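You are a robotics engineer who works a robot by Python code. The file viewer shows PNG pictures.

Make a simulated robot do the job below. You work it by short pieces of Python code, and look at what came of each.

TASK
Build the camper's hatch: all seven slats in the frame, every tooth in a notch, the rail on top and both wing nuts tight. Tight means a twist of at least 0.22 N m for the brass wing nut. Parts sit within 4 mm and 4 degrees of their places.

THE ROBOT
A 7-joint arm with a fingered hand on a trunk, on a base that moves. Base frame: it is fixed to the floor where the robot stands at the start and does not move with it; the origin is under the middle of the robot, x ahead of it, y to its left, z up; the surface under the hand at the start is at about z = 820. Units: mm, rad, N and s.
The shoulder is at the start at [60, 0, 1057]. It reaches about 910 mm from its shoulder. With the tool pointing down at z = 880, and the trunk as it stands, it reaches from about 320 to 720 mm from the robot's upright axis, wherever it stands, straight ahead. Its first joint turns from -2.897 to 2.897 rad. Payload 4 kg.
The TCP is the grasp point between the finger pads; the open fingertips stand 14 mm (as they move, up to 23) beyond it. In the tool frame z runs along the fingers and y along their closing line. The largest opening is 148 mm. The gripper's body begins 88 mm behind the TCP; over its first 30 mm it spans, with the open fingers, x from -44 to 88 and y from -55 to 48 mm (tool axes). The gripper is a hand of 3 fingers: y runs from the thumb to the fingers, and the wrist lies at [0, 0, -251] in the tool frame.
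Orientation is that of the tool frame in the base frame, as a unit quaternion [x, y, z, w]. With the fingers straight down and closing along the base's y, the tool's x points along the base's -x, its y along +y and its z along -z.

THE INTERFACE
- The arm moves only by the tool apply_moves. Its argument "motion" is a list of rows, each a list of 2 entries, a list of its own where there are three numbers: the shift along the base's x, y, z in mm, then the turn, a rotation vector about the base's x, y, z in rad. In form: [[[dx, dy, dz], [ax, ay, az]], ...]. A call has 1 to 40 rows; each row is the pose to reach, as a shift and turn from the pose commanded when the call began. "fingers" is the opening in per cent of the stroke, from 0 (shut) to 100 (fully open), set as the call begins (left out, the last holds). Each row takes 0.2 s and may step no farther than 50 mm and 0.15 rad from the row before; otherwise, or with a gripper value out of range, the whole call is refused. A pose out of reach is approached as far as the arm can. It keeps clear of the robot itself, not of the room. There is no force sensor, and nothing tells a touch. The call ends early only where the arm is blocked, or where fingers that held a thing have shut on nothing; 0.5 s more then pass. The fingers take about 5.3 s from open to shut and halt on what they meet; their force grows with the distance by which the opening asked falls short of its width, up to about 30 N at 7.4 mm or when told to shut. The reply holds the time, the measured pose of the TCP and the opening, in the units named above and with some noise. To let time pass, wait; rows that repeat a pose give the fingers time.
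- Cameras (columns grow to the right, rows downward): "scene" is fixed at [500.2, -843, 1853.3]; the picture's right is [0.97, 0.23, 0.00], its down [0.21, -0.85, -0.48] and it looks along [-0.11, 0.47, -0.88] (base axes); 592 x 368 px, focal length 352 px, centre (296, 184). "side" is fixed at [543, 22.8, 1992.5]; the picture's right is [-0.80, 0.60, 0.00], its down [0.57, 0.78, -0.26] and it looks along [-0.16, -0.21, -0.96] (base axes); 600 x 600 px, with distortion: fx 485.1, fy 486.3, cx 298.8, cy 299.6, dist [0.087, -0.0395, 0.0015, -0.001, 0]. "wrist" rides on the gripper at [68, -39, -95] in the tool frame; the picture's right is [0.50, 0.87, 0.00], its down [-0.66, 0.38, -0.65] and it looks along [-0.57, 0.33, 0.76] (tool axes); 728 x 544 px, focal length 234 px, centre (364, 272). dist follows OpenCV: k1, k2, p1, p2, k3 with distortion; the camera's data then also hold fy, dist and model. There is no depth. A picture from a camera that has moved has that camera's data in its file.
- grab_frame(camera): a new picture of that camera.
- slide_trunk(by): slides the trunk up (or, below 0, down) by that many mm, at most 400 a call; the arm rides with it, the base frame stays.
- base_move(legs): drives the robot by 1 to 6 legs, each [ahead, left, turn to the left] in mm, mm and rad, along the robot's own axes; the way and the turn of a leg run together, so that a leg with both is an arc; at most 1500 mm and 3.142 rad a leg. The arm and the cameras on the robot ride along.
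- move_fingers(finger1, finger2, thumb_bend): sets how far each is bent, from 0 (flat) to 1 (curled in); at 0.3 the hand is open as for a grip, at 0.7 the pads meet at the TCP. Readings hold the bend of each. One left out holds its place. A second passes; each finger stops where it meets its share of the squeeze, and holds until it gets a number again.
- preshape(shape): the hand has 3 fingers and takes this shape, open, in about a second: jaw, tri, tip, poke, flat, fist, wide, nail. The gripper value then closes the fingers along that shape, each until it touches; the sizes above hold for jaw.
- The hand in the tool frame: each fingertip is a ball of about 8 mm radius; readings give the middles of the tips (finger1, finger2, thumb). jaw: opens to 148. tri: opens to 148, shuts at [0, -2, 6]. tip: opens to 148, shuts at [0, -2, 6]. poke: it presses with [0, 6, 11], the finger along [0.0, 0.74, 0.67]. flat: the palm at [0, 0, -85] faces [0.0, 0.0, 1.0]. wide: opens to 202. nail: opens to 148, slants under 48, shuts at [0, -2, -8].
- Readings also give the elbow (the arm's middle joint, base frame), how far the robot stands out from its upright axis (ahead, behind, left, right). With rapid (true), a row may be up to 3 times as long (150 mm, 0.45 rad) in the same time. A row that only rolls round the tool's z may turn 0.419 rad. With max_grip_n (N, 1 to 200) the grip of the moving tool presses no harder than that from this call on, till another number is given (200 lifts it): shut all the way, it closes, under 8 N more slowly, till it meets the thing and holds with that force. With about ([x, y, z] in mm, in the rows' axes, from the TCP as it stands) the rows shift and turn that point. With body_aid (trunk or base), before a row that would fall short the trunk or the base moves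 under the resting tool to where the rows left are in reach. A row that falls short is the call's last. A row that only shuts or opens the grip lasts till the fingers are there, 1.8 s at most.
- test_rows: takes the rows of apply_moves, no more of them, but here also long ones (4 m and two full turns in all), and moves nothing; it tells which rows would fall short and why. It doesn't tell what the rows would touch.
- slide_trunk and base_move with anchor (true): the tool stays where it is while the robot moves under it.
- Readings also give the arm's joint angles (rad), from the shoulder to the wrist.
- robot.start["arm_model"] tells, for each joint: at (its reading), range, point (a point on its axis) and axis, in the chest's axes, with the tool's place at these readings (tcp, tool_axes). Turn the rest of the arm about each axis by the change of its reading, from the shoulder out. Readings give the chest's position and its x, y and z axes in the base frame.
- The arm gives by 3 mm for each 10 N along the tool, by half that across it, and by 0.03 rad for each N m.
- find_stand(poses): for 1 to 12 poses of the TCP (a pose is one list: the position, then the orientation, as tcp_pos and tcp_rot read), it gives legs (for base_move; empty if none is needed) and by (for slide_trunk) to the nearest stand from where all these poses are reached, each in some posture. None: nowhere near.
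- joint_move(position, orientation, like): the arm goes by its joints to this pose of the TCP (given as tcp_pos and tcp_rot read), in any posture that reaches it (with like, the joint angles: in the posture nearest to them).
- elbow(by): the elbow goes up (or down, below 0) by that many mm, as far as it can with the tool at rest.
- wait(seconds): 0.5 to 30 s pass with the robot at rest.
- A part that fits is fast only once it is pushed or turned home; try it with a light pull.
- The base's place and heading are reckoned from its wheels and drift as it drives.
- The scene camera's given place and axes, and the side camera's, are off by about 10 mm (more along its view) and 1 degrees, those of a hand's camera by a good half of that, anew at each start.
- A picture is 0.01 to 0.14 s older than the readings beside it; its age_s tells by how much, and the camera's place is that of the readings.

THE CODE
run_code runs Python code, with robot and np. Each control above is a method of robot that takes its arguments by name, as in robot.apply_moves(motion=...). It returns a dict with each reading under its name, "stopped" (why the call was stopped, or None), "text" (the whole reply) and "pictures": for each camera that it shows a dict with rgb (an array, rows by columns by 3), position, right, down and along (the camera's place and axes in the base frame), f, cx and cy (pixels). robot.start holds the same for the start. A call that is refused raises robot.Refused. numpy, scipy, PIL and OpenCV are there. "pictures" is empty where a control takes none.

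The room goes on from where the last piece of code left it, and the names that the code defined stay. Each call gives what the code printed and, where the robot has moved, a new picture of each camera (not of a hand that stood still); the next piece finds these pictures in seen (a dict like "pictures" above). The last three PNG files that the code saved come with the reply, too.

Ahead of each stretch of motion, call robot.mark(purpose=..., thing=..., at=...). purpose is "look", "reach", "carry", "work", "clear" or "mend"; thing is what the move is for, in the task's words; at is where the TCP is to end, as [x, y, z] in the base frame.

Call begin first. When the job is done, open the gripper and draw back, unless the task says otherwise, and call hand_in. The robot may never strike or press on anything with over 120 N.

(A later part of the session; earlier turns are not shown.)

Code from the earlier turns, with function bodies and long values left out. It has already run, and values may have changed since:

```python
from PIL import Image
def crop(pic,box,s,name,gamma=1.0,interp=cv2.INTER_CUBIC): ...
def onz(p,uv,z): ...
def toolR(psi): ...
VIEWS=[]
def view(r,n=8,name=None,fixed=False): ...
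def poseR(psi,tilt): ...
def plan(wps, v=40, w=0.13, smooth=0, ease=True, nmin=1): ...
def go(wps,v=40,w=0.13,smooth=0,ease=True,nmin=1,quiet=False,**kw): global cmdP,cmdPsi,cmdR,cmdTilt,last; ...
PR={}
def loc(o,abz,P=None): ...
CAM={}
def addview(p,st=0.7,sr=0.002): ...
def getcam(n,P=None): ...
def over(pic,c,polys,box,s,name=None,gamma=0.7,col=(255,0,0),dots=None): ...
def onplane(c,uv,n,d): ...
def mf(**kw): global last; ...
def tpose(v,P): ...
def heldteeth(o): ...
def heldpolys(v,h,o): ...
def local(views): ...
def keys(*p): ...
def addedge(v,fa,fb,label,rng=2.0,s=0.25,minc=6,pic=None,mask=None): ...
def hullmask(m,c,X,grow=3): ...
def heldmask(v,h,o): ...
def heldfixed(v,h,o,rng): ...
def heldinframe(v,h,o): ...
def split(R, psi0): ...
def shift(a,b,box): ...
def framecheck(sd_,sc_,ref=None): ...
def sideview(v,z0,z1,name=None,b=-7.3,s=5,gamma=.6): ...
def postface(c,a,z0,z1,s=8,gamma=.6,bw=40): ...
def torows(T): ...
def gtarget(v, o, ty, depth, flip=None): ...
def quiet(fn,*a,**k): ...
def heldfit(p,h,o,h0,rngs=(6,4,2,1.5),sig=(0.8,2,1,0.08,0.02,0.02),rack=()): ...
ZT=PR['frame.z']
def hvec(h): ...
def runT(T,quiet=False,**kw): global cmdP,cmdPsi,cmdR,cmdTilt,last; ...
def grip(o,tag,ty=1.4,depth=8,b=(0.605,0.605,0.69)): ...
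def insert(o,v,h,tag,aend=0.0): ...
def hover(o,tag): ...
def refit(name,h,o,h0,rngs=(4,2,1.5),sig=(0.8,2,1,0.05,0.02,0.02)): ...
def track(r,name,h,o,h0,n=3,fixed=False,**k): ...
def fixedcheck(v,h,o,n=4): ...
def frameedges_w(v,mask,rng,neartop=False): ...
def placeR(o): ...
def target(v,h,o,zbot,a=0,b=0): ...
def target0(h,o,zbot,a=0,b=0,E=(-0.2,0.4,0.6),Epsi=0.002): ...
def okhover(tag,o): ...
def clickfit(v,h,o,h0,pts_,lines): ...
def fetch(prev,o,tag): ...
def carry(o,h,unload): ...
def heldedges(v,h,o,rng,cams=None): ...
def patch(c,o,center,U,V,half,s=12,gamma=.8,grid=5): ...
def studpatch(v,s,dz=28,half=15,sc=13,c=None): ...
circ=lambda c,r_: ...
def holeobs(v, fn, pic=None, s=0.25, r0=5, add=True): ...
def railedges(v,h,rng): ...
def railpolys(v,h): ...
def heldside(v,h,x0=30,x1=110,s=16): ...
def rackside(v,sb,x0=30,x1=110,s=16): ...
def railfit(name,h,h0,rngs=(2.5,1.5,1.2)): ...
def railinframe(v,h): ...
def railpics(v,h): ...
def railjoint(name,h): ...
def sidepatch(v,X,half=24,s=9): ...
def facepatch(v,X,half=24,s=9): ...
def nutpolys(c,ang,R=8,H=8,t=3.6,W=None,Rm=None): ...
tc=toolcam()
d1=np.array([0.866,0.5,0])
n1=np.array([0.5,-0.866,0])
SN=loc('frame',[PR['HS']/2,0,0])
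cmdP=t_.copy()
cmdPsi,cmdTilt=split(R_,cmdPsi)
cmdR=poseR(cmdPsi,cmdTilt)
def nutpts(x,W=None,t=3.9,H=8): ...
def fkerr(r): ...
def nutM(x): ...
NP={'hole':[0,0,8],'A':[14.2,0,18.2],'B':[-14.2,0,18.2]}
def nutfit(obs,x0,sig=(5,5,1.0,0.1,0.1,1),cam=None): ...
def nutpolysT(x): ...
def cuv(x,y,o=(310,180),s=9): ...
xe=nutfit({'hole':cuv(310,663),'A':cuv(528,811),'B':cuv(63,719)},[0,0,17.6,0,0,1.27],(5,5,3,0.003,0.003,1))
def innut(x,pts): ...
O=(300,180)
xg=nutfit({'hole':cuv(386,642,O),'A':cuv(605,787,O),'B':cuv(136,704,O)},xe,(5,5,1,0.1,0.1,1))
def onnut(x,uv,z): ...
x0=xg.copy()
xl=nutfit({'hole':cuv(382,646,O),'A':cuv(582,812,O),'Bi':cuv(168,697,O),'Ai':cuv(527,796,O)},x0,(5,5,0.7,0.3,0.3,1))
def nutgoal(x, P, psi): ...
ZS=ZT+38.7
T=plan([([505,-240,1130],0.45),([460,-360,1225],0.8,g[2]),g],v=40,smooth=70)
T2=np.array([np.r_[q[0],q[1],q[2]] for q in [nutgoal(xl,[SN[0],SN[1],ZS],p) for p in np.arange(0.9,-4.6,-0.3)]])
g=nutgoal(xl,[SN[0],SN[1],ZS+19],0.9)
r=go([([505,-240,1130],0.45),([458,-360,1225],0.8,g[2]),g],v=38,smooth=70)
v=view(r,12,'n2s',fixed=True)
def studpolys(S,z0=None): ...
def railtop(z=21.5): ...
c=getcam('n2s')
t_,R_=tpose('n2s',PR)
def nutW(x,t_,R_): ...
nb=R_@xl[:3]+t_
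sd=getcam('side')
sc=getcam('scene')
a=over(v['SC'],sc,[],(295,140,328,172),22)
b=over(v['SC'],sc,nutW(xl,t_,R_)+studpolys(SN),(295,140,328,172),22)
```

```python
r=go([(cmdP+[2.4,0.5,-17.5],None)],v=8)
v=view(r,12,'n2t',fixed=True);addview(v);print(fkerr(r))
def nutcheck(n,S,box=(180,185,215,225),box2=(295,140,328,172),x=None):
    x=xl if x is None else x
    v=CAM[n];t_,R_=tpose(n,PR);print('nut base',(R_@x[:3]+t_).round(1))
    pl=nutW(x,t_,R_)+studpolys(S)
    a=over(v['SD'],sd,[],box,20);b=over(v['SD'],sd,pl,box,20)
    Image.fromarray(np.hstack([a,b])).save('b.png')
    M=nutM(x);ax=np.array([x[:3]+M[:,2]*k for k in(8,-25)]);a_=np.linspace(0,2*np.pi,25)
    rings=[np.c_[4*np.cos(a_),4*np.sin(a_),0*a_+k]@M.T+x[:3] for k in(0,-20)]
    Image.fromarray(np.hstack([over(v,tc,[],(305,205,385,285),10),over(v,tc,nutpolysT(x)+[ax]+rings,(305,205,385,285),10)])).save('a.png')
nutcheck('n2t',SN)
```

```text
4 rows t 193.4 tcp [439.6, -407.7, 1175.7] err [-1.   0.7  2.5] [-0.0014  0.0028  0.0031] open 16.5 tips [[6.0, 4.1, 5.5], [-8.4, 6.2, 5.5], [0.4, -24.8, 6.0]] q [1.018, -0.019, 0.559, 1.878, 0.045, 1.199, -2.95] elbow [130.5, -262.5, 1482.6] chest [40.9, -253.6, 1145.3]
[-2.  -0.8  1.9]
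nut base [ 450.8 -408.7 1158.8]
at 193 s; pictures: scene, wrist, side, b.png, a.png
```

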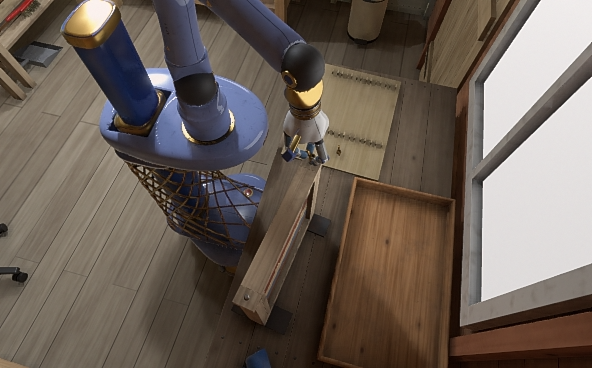

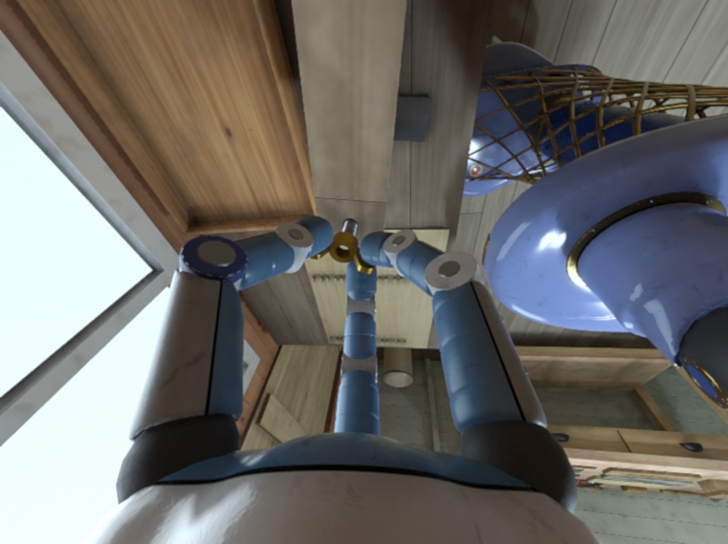

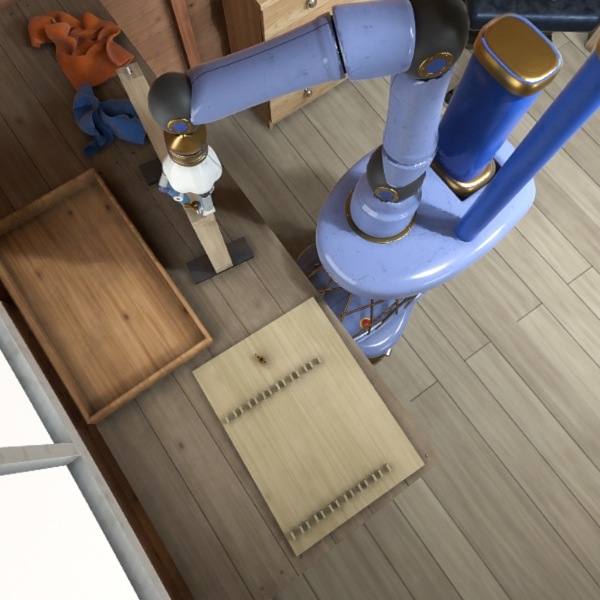

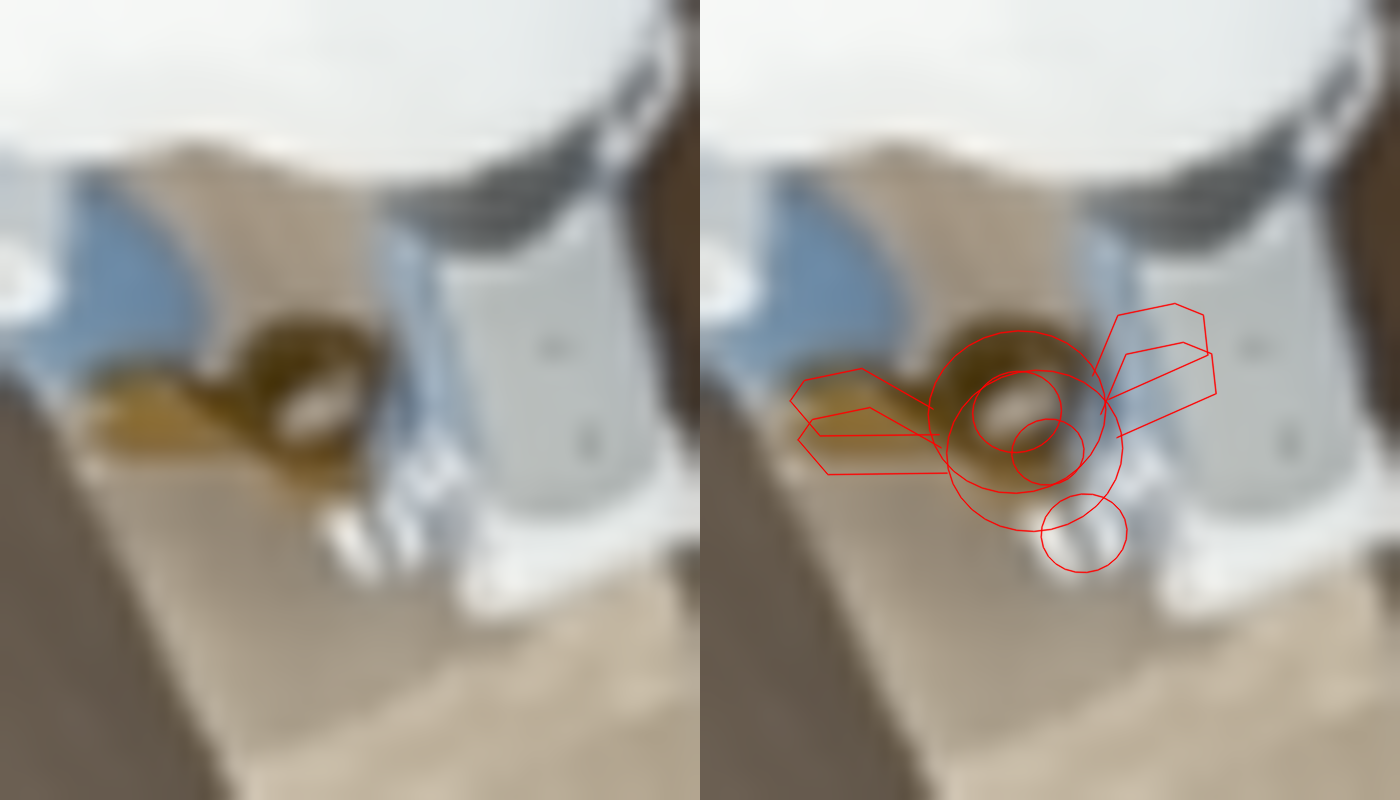

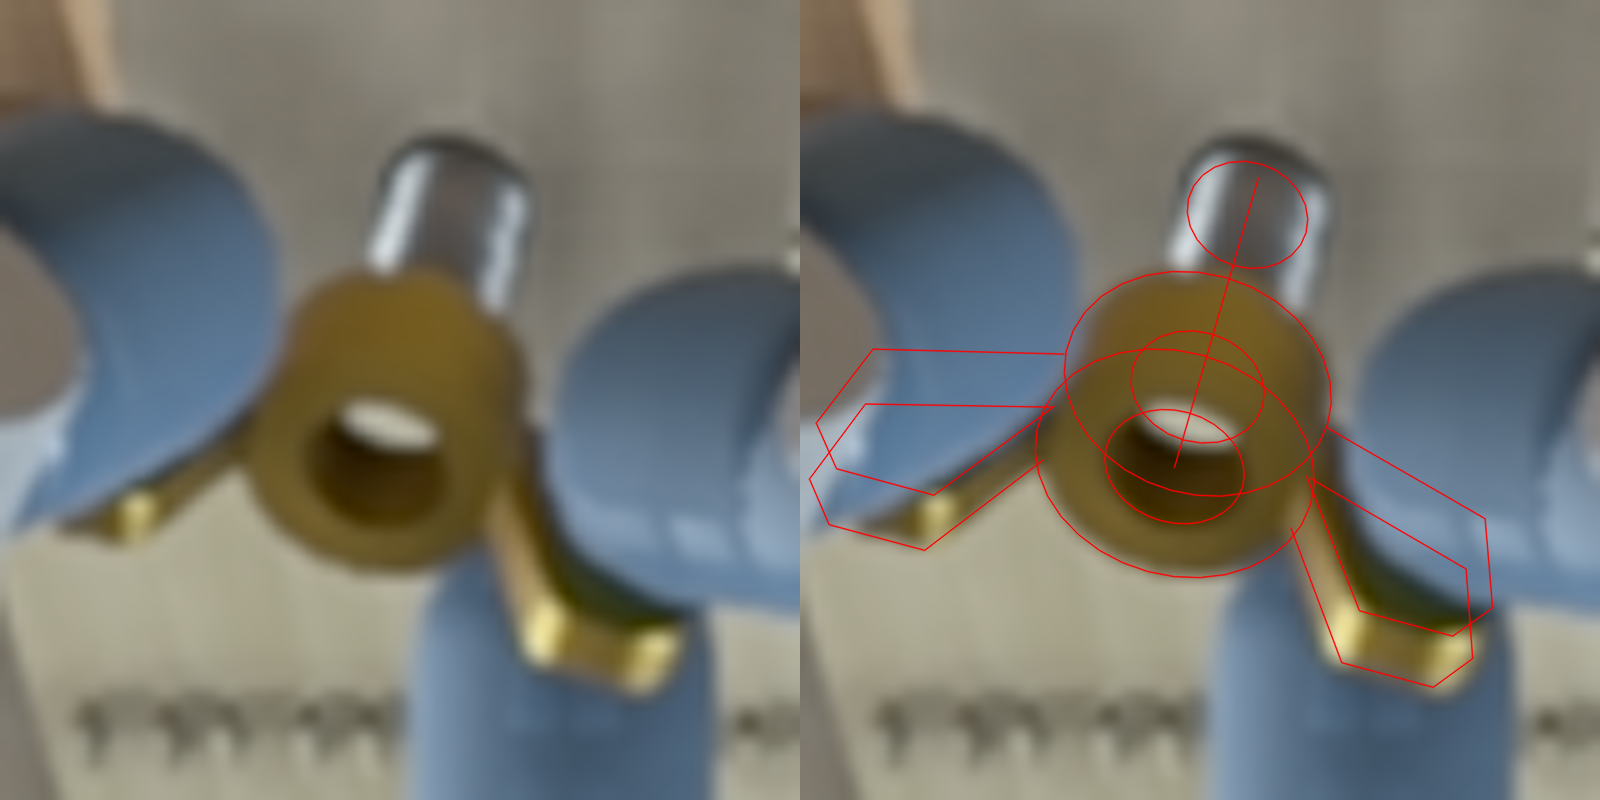

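```python
c=getcam('n2t');print(onz(c,[305+45.2,205+19.9],ZT+21.5))
r=go([(cmdP+[-0.3,0.1,-5.5],None)],v=3,ease=False)
v=view(r,12,'n2u',fixed=True);addview(v);print(fkerr(r))
nutcheck('n2u',SN)
```

```text
[ 450.4717658  -409.29828352 1137.61206607]
2 rows t 194.1 tcp [439.0, -408.9, 1169.0] err [-1.3 -0.6  1.3] [-0.0014  0.0028  0.0031] open 16.5 tips [[6.0, 4.1, 5.5], [-8.9, 7.1, 5.9], [0.4, -24.8, 6.0]] q [1.014, -0.012, 0.559, 1.89, 0.042, 1.182, -2.944] elbow [129.9, -268.0, 1481.5] chest [41.0, -253.7, 1145.3]
[-0.8 -0.7  1.4]
nut base [ 450.2 -409.9 1152.1]
at 194 s; pictures: scene, wrist, side, b.png, a.png
```

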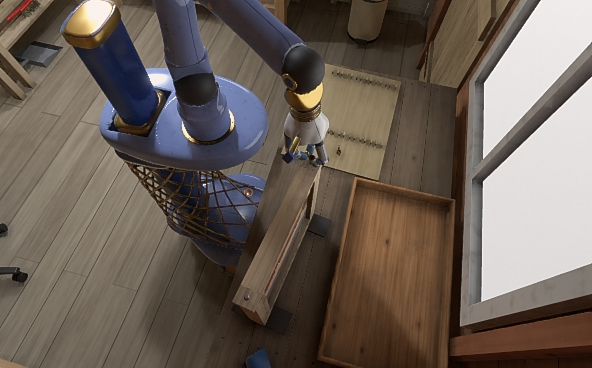

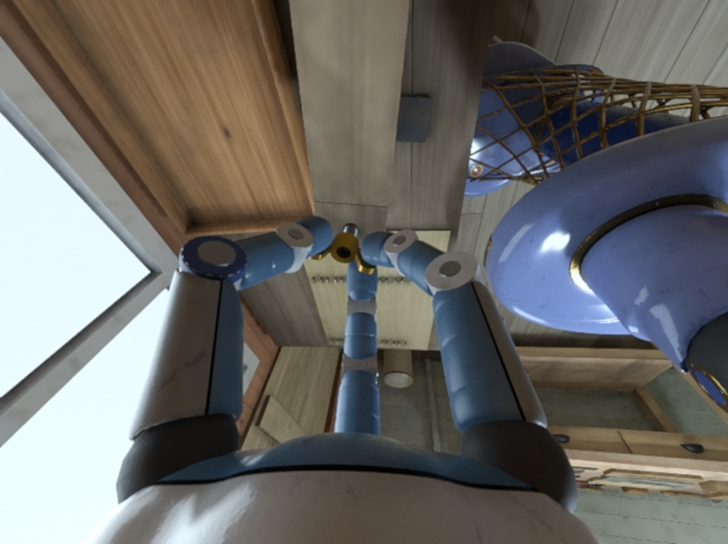

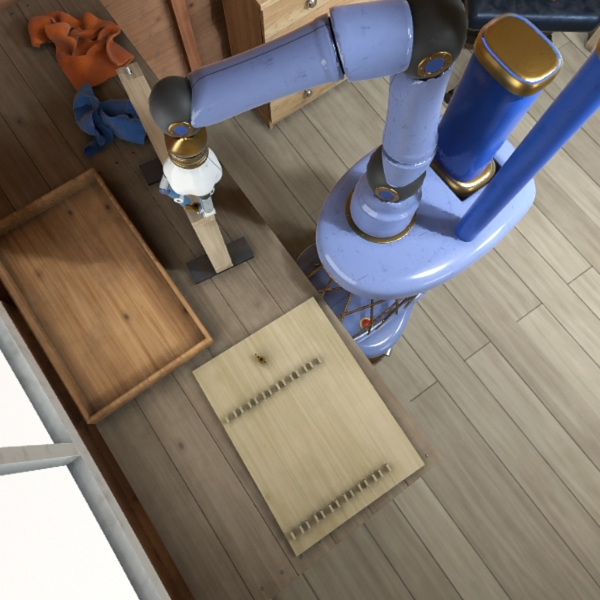

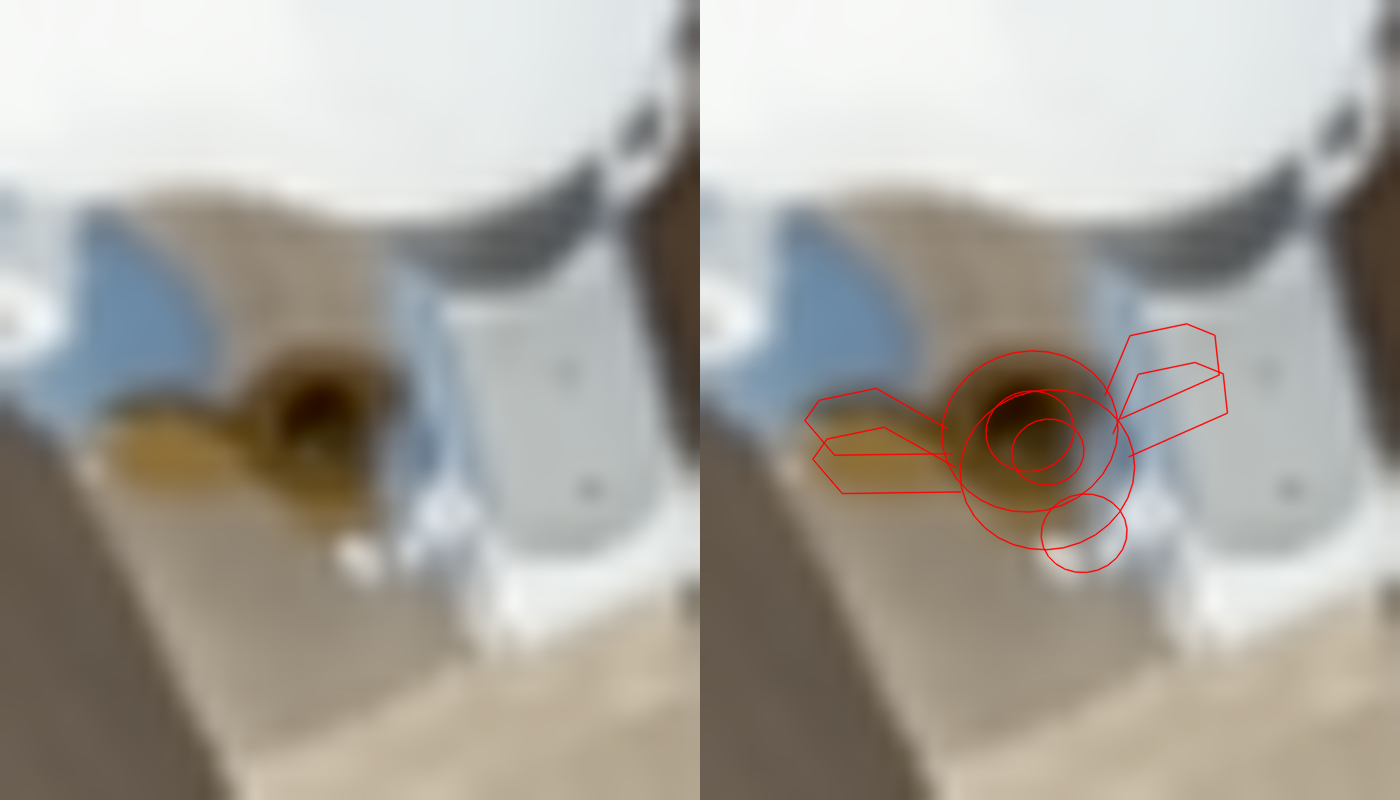

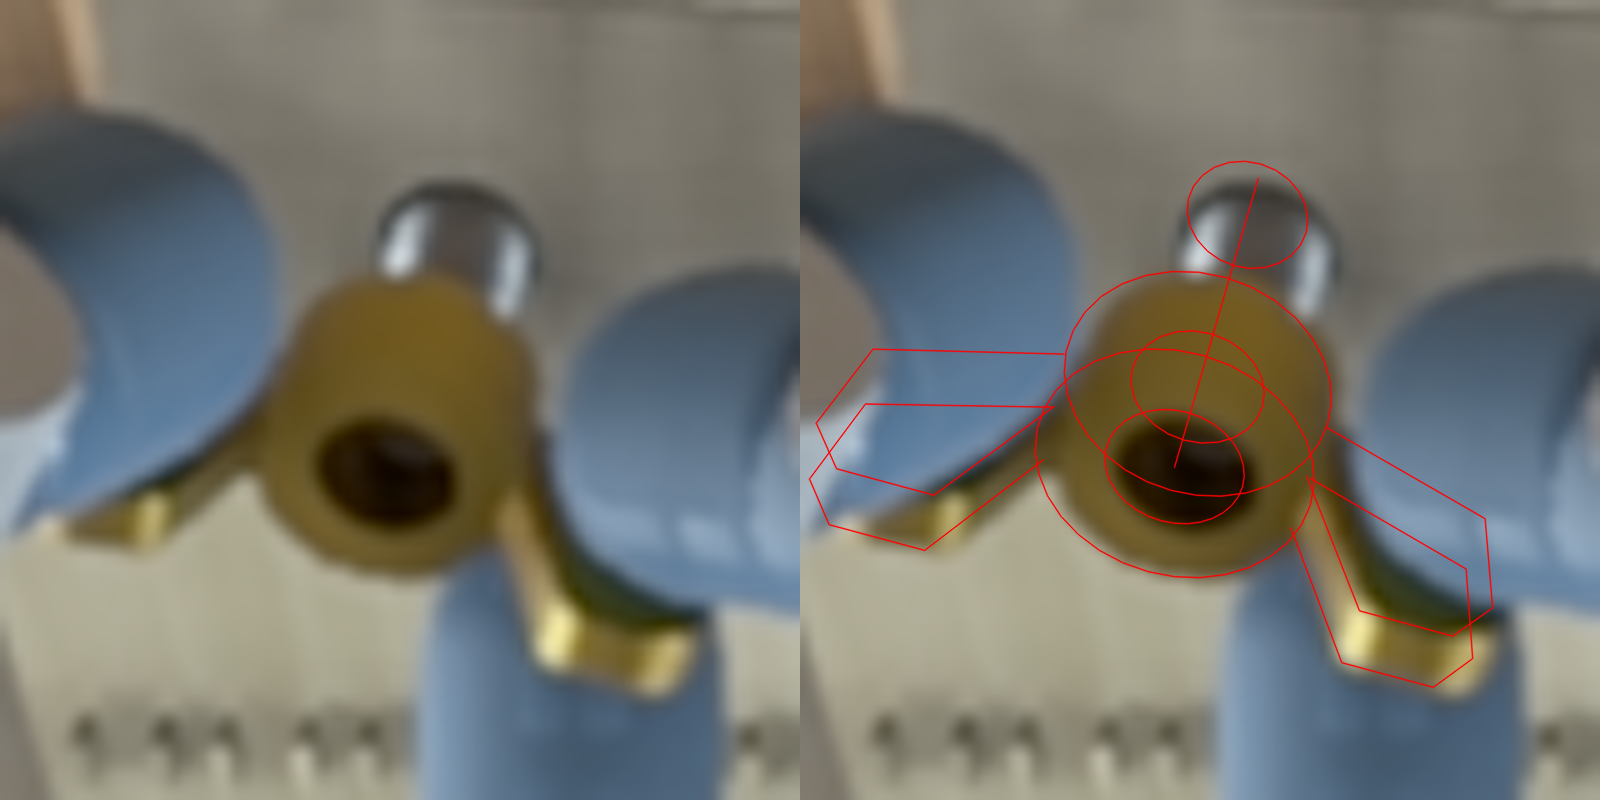

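```python
P0=cmdP+cmdR.apply(xl[:3]);print(P0)
n=40
sp=np.minimum(1,np.minimum(np.arange(1,n+1),np.arange(n,0,-1))/2);s=np.cumsum(sp)/sp.sum()
T=[]
for k in s:
    b=min(1,k*4);P=P0+np.r_[b*(np.array([450.5,-409.5])-P0[:2]),-1.6*k]
    q=nutgoal(xl,P,0.9-5.6*k);T.append(np.r_[q[0],q[1],q[2]])
robot.mark(purpose='work',thing='wing nut',at=T[-1][:3].round(1).tolist())
r=runT(T)
v=view(r,12,'n2v',fixed=True);addview(v);print(fkerr(r))
nutcheck('n2v',SN)
```

```text
[ 451.53510252 -409.36136471 1150.81206607]
40 rows t 202.5 tcp [441.5, -415.4, 1166.5] err [0.3 0.4 0.4] [-0.     -0.0011 -0.0025] open 16.2 tips [[6.0, 4.1, 5.5], [-8.9, 7.1, 5.9], [0.4, -24.8, 6.0]] q [0.731, 0.033, 0.237, 1.852, 0.079, 1.22, 2.608] chest [40.9, -253.6, 1145.6]
[-0.9 -0.5  0.4]
nut base [ 450.9 -409.2 1149.6]
at 202 s; pictures: scene, wrist, side, b.png, a.png
```

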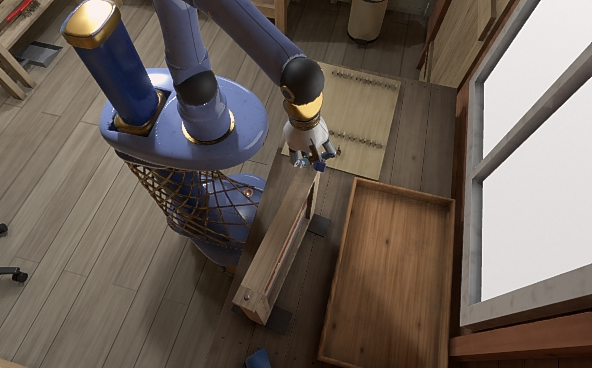

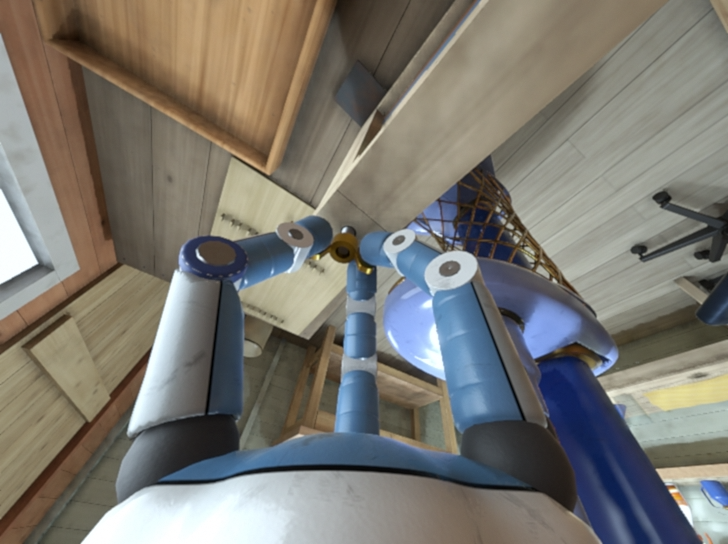

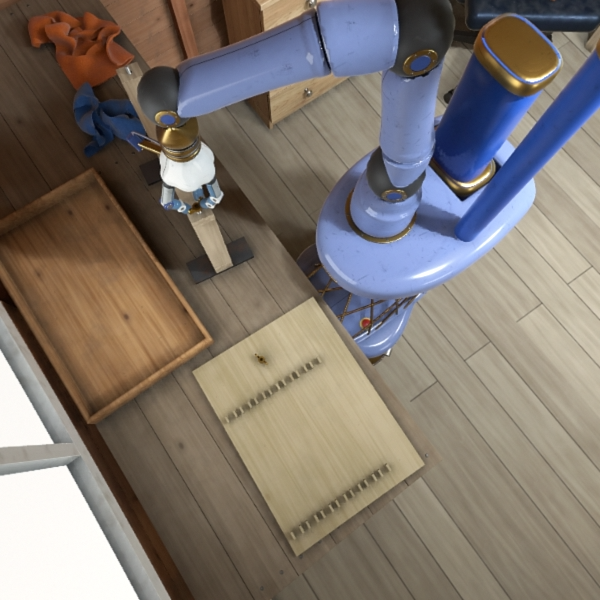

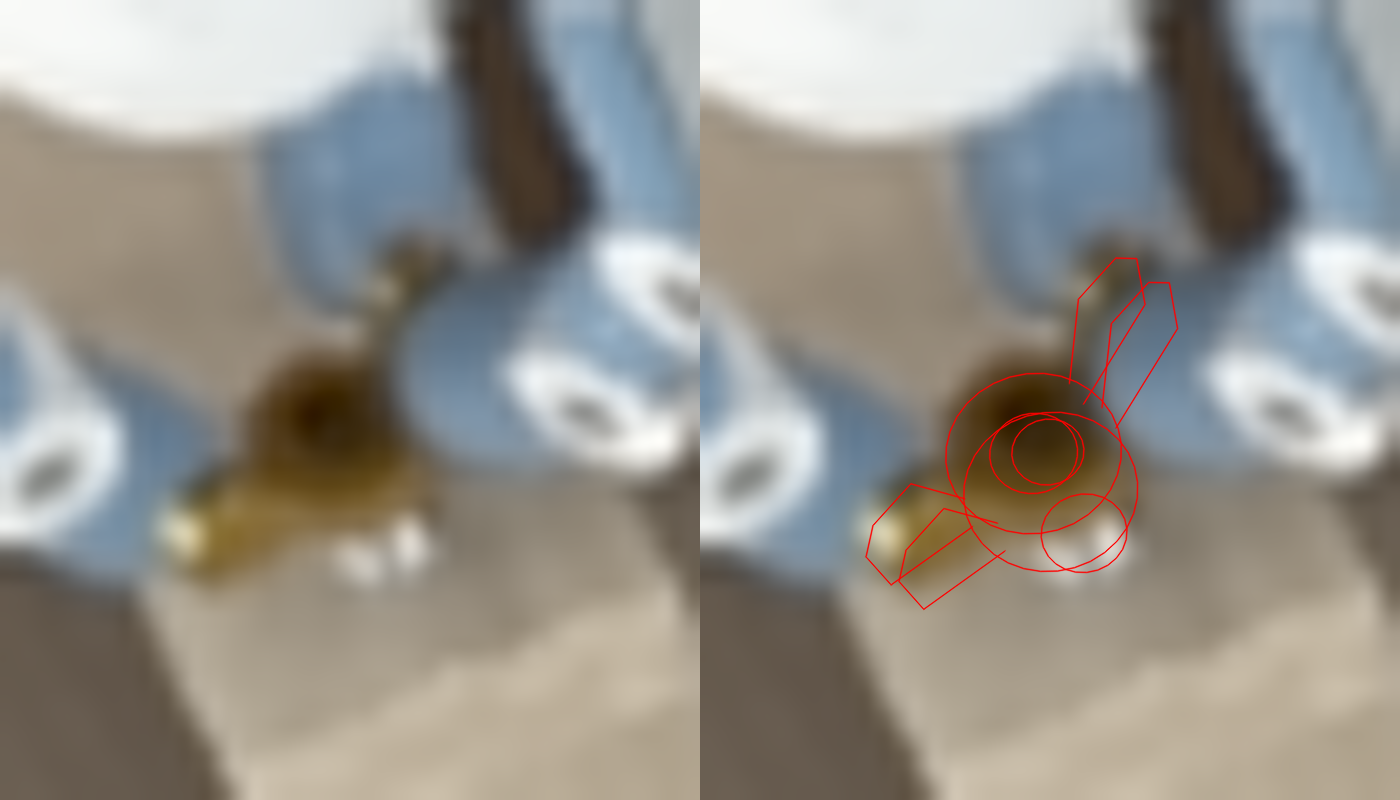

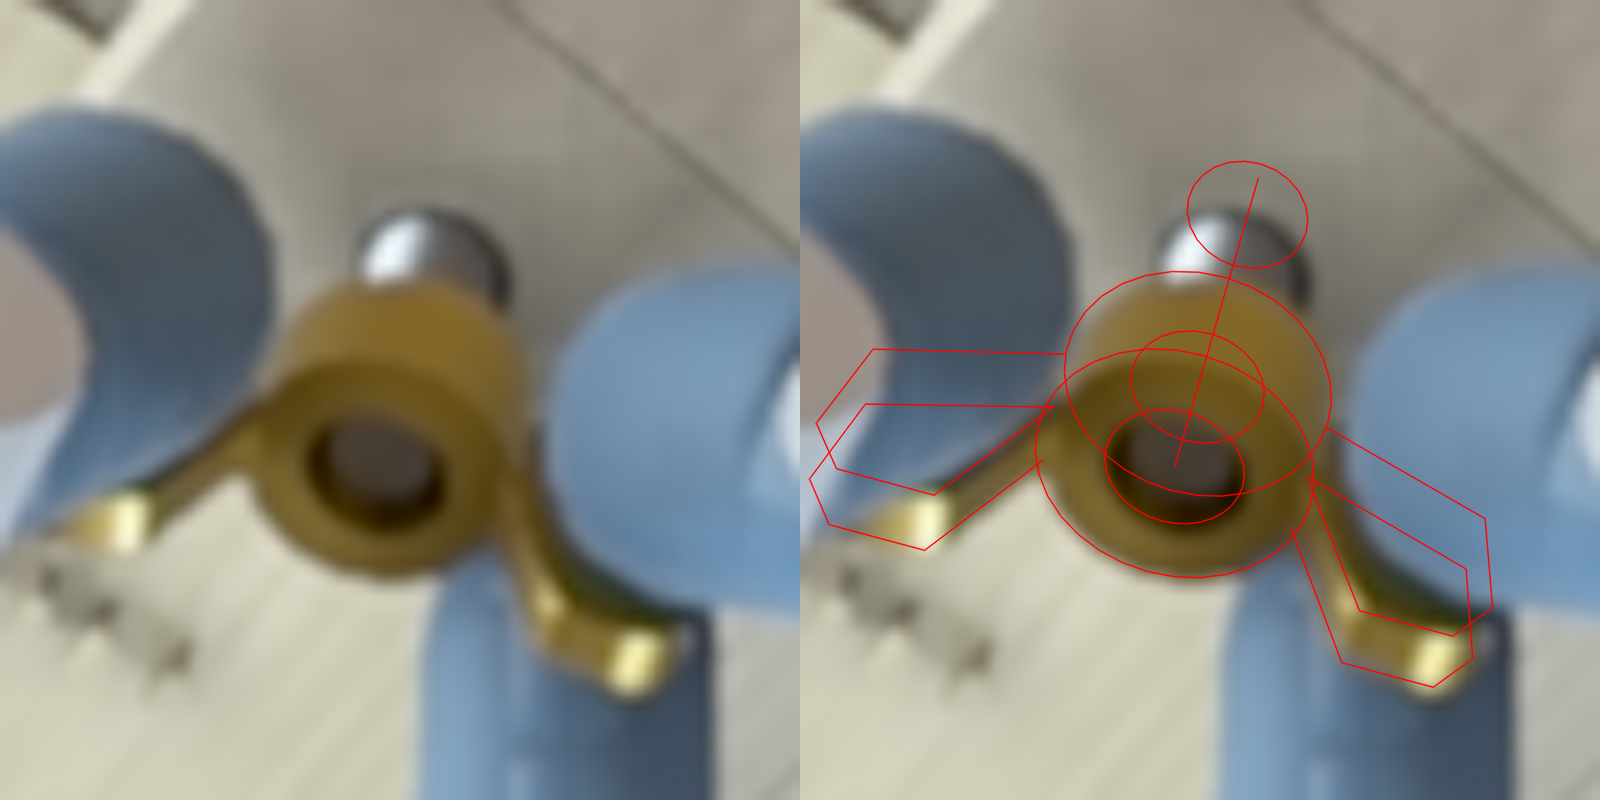

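```python
nT=np.array([1.,0,0]);dT=np.array([0,-1.,0])
for nm,uv,rr in(('r24',[297,235],24.5),('r31',[284,231],31.1),('r37',[268,222],37.2),('r13.7',[318,243.8],13.7)):
    X=onplane(tc,uv,nT,9);print('thumb',nm,X.round(1),np.degrees(np.arctan2(X@dT-rr,6-X[2])).round(0))
for nm,uv,rr in(('r24',[431,225],24),('r31',[447,220],31),('r68',[522,196],68)):
    X=onplane(tc,uv,n1,8.5);print('f1',nm,X.round(1),np.degrees(np.arctan2(X@d1-rr,6-X[2])).round(0))
vr=[p for p in VIEWS if p['name']=='railrel'][0];addview(vr);vc=[p for p in VIEWS if p['name']=='railclr'][0];addview(vc)
Image.fromarray(np.hstack([studpatch('railrel',-1,30,18,14),studpatch('railclr',-1,30,18,14),studpatch('n2s',1,30,18,14)])).save('a.png')
crop(CAM['n2s'],(333,200,365,238),26,'b.png',0.8)
```

```text
thumb r24 [  9.  -35.2 -14.4] 28.0
thumb r31 [  9.  -40.4 -15.7] 23.0
thumb r37 [  9.  -47.2 -14.6] 26.0
thumb r13.7 [  9.  -25.8 -13.8] 31.0
f1 r24 [39.1 12.8 -8.6] 48.0
f1 r31 [ 44.8  16.1 -10.1] 45.0
f1 r68 [ 67.2  29.  -15.8] 12.0
at 202 s; pictures: a.png, b.png
```

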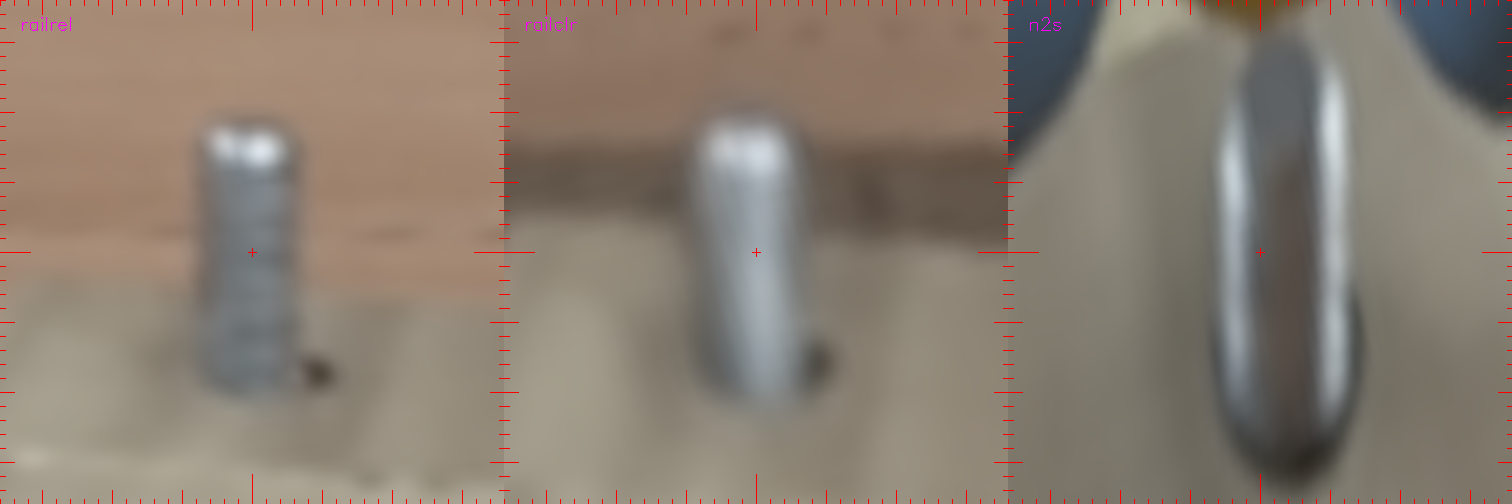

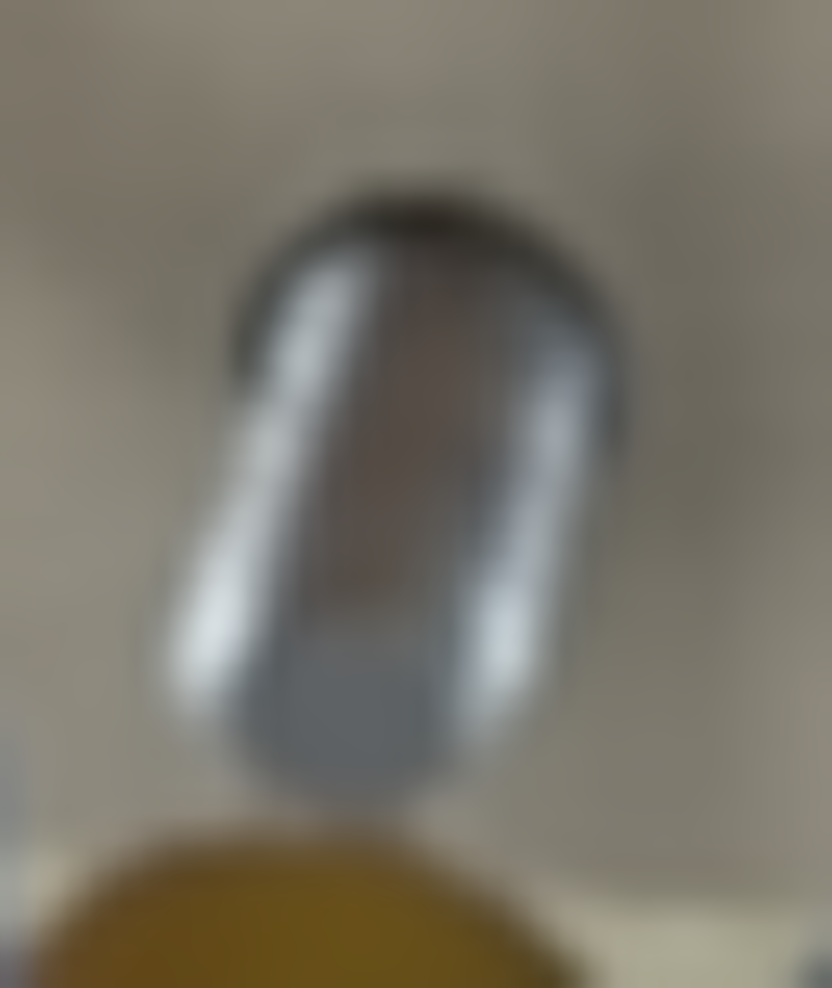

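```python
r=mf(finger1=0.545,finger2=0.545)
v=view(r,12,'n2w',fixed=True);addview(v);print(fkerr(r))
nutcheck('n2w',SN)
```

```text
t 203.7 tcp [441.5, -415.5, 1166.6] err [0.3 0.3 0.5] [-0.0001 -0.0012  0.0003] open 25.9 bend [0.63, 0.62, 0.61] tips [[17.9, 11.2, 5.4], [-20.7, 11.4, 5.0], [-0.6, -26.0, 5.8]] 
[-0.4 -0.9  1. ]
nut base [ 450.9 -409.2 1149.7]
at 204 s; pictures: scene, wrist, side, b.png, a.png
```

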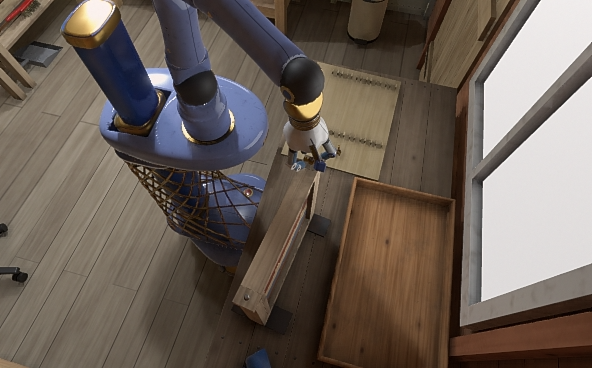

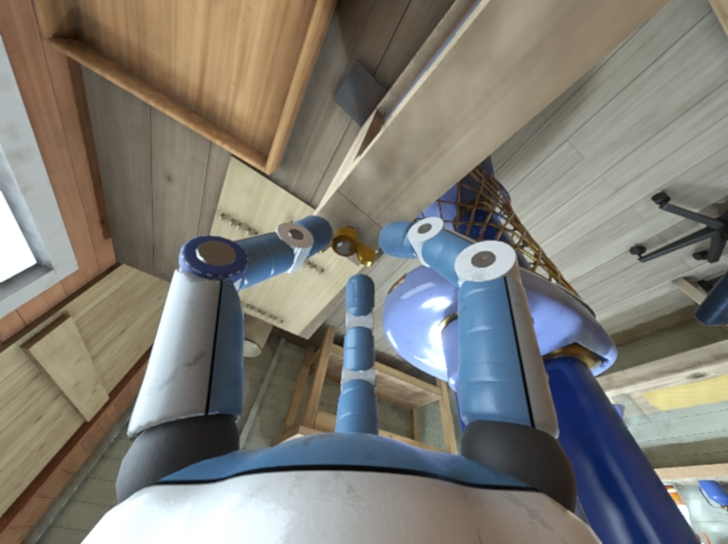

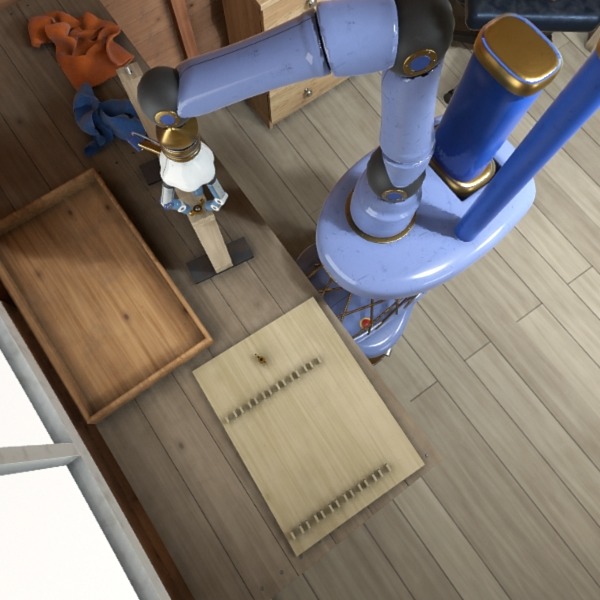

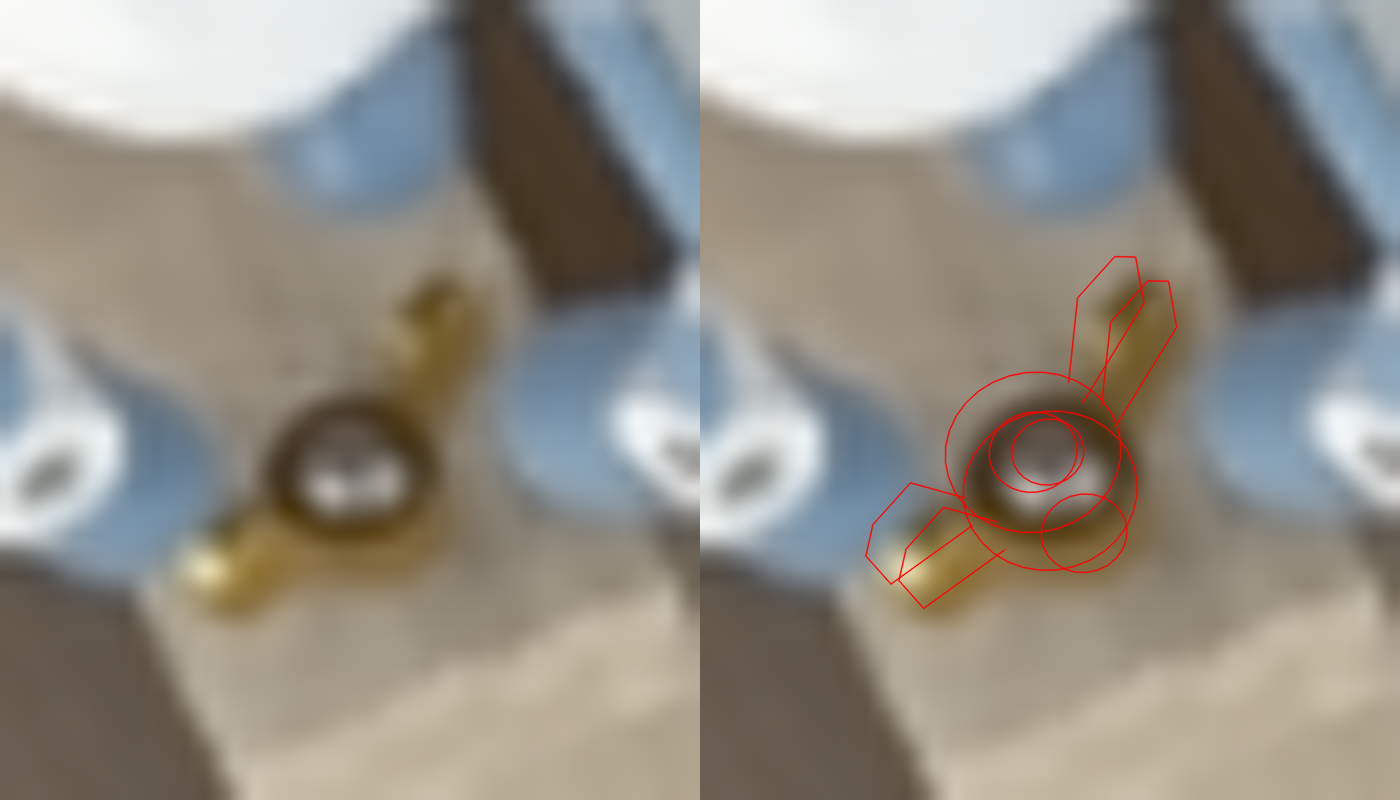

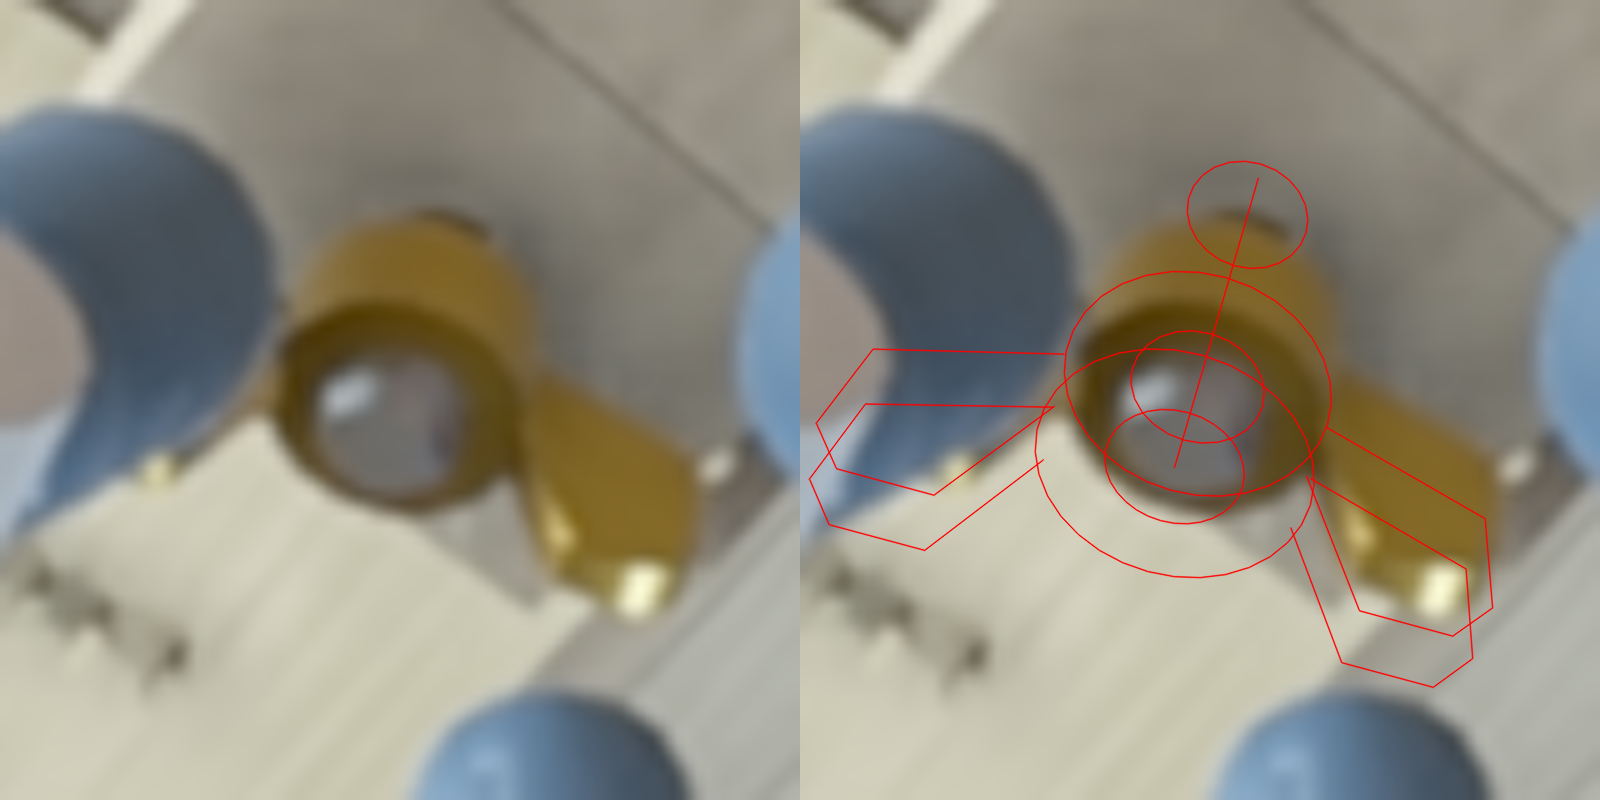

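```python
TB=np.array([0,-25.,6])
def circleT(S,turns,z0,z1,dpsi=0.,rho=19.5,per=12,blend=3,tiltrows=10):
    # thumb ball runs clockwise round the stud; z0,z1 = commanded height of the ball's middle
    b=cmdP+cmdR.apply(TB);a0=np.arctan2(b[1]-S[1],b[0]-S[0]);r0=np.hypot(b[0]-S[0],b[1]-S[1])
    n=max(2,int(np.ceil(turns*per))+1);sp=np.ones(n);sp[0]=sp[-1]=0.5;s=np.cumsum(sp)/sp.sum();T=[]
    for i,k in enumerate(s):
        w=min(1,(i+1)/min(blend,n));a=a0-2*np.pi*turns*k;rr=r0+(rho-r0)*w;z=b[2]+(z0+(z1-z0)*k-b[2])*w
        psi=cmdPsi+dpsi*k;tilt=cmdTilt*max(0,1-(i+1)/tiltrows)
        T.append(np.r_[np.array([S[0]+rr*np.cos(a),S[1]+rr*np.sin(a),z])-poseR(psi,tilt).apply(TB),psi,tilt])
    print('start ball',b.round(1),'r',round(r0,1),'a',np.degrees(a0).round(0),'end a',np.degrees(a).round(0))
    return np.array(T)
SNc=np.array([450.0,-409.5])
T=circleT(SNc,2.0-1.3/6.283+0.12,1156.8,1155.0,dpsi=1.3)
robot.mark(purpose='work',thing='wing nut',at=T[-1][:3].round(1).tolist())
r=runT(T)
v=view(r,12,'n2x',fixed=True);addview(v);print(fkerr(r))
crop(v,(290,190,410,310),9,'a.png',0.7)
crop(v['SD'],(180,185,215,225),20,'b.png',0.7)
```

```text
start ball [ 466.5 -415.2 1162. ] r 17.5 a -19.0 end a -708.0
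24 rows t 209.0 tcp [461.9, -429.0, 1161.7] err [-0.8  0.5  0.7] [-0.0017  0.0022 -0.0002] open 41.0 tips [[32.5, 18.9, 5.6], [-32.0, 18.8, 5.9], [0.1, -27.5, 6.5]] q [0.803, 0.147, 0.391, 1.74, -0.061, 1.269, 1.431] chest [40.9, -253.4, 1145.2]
[-1.9 -0.4 -0.4]
at 209 s; pictures: scene, wrist, side, a.png, b.png
```

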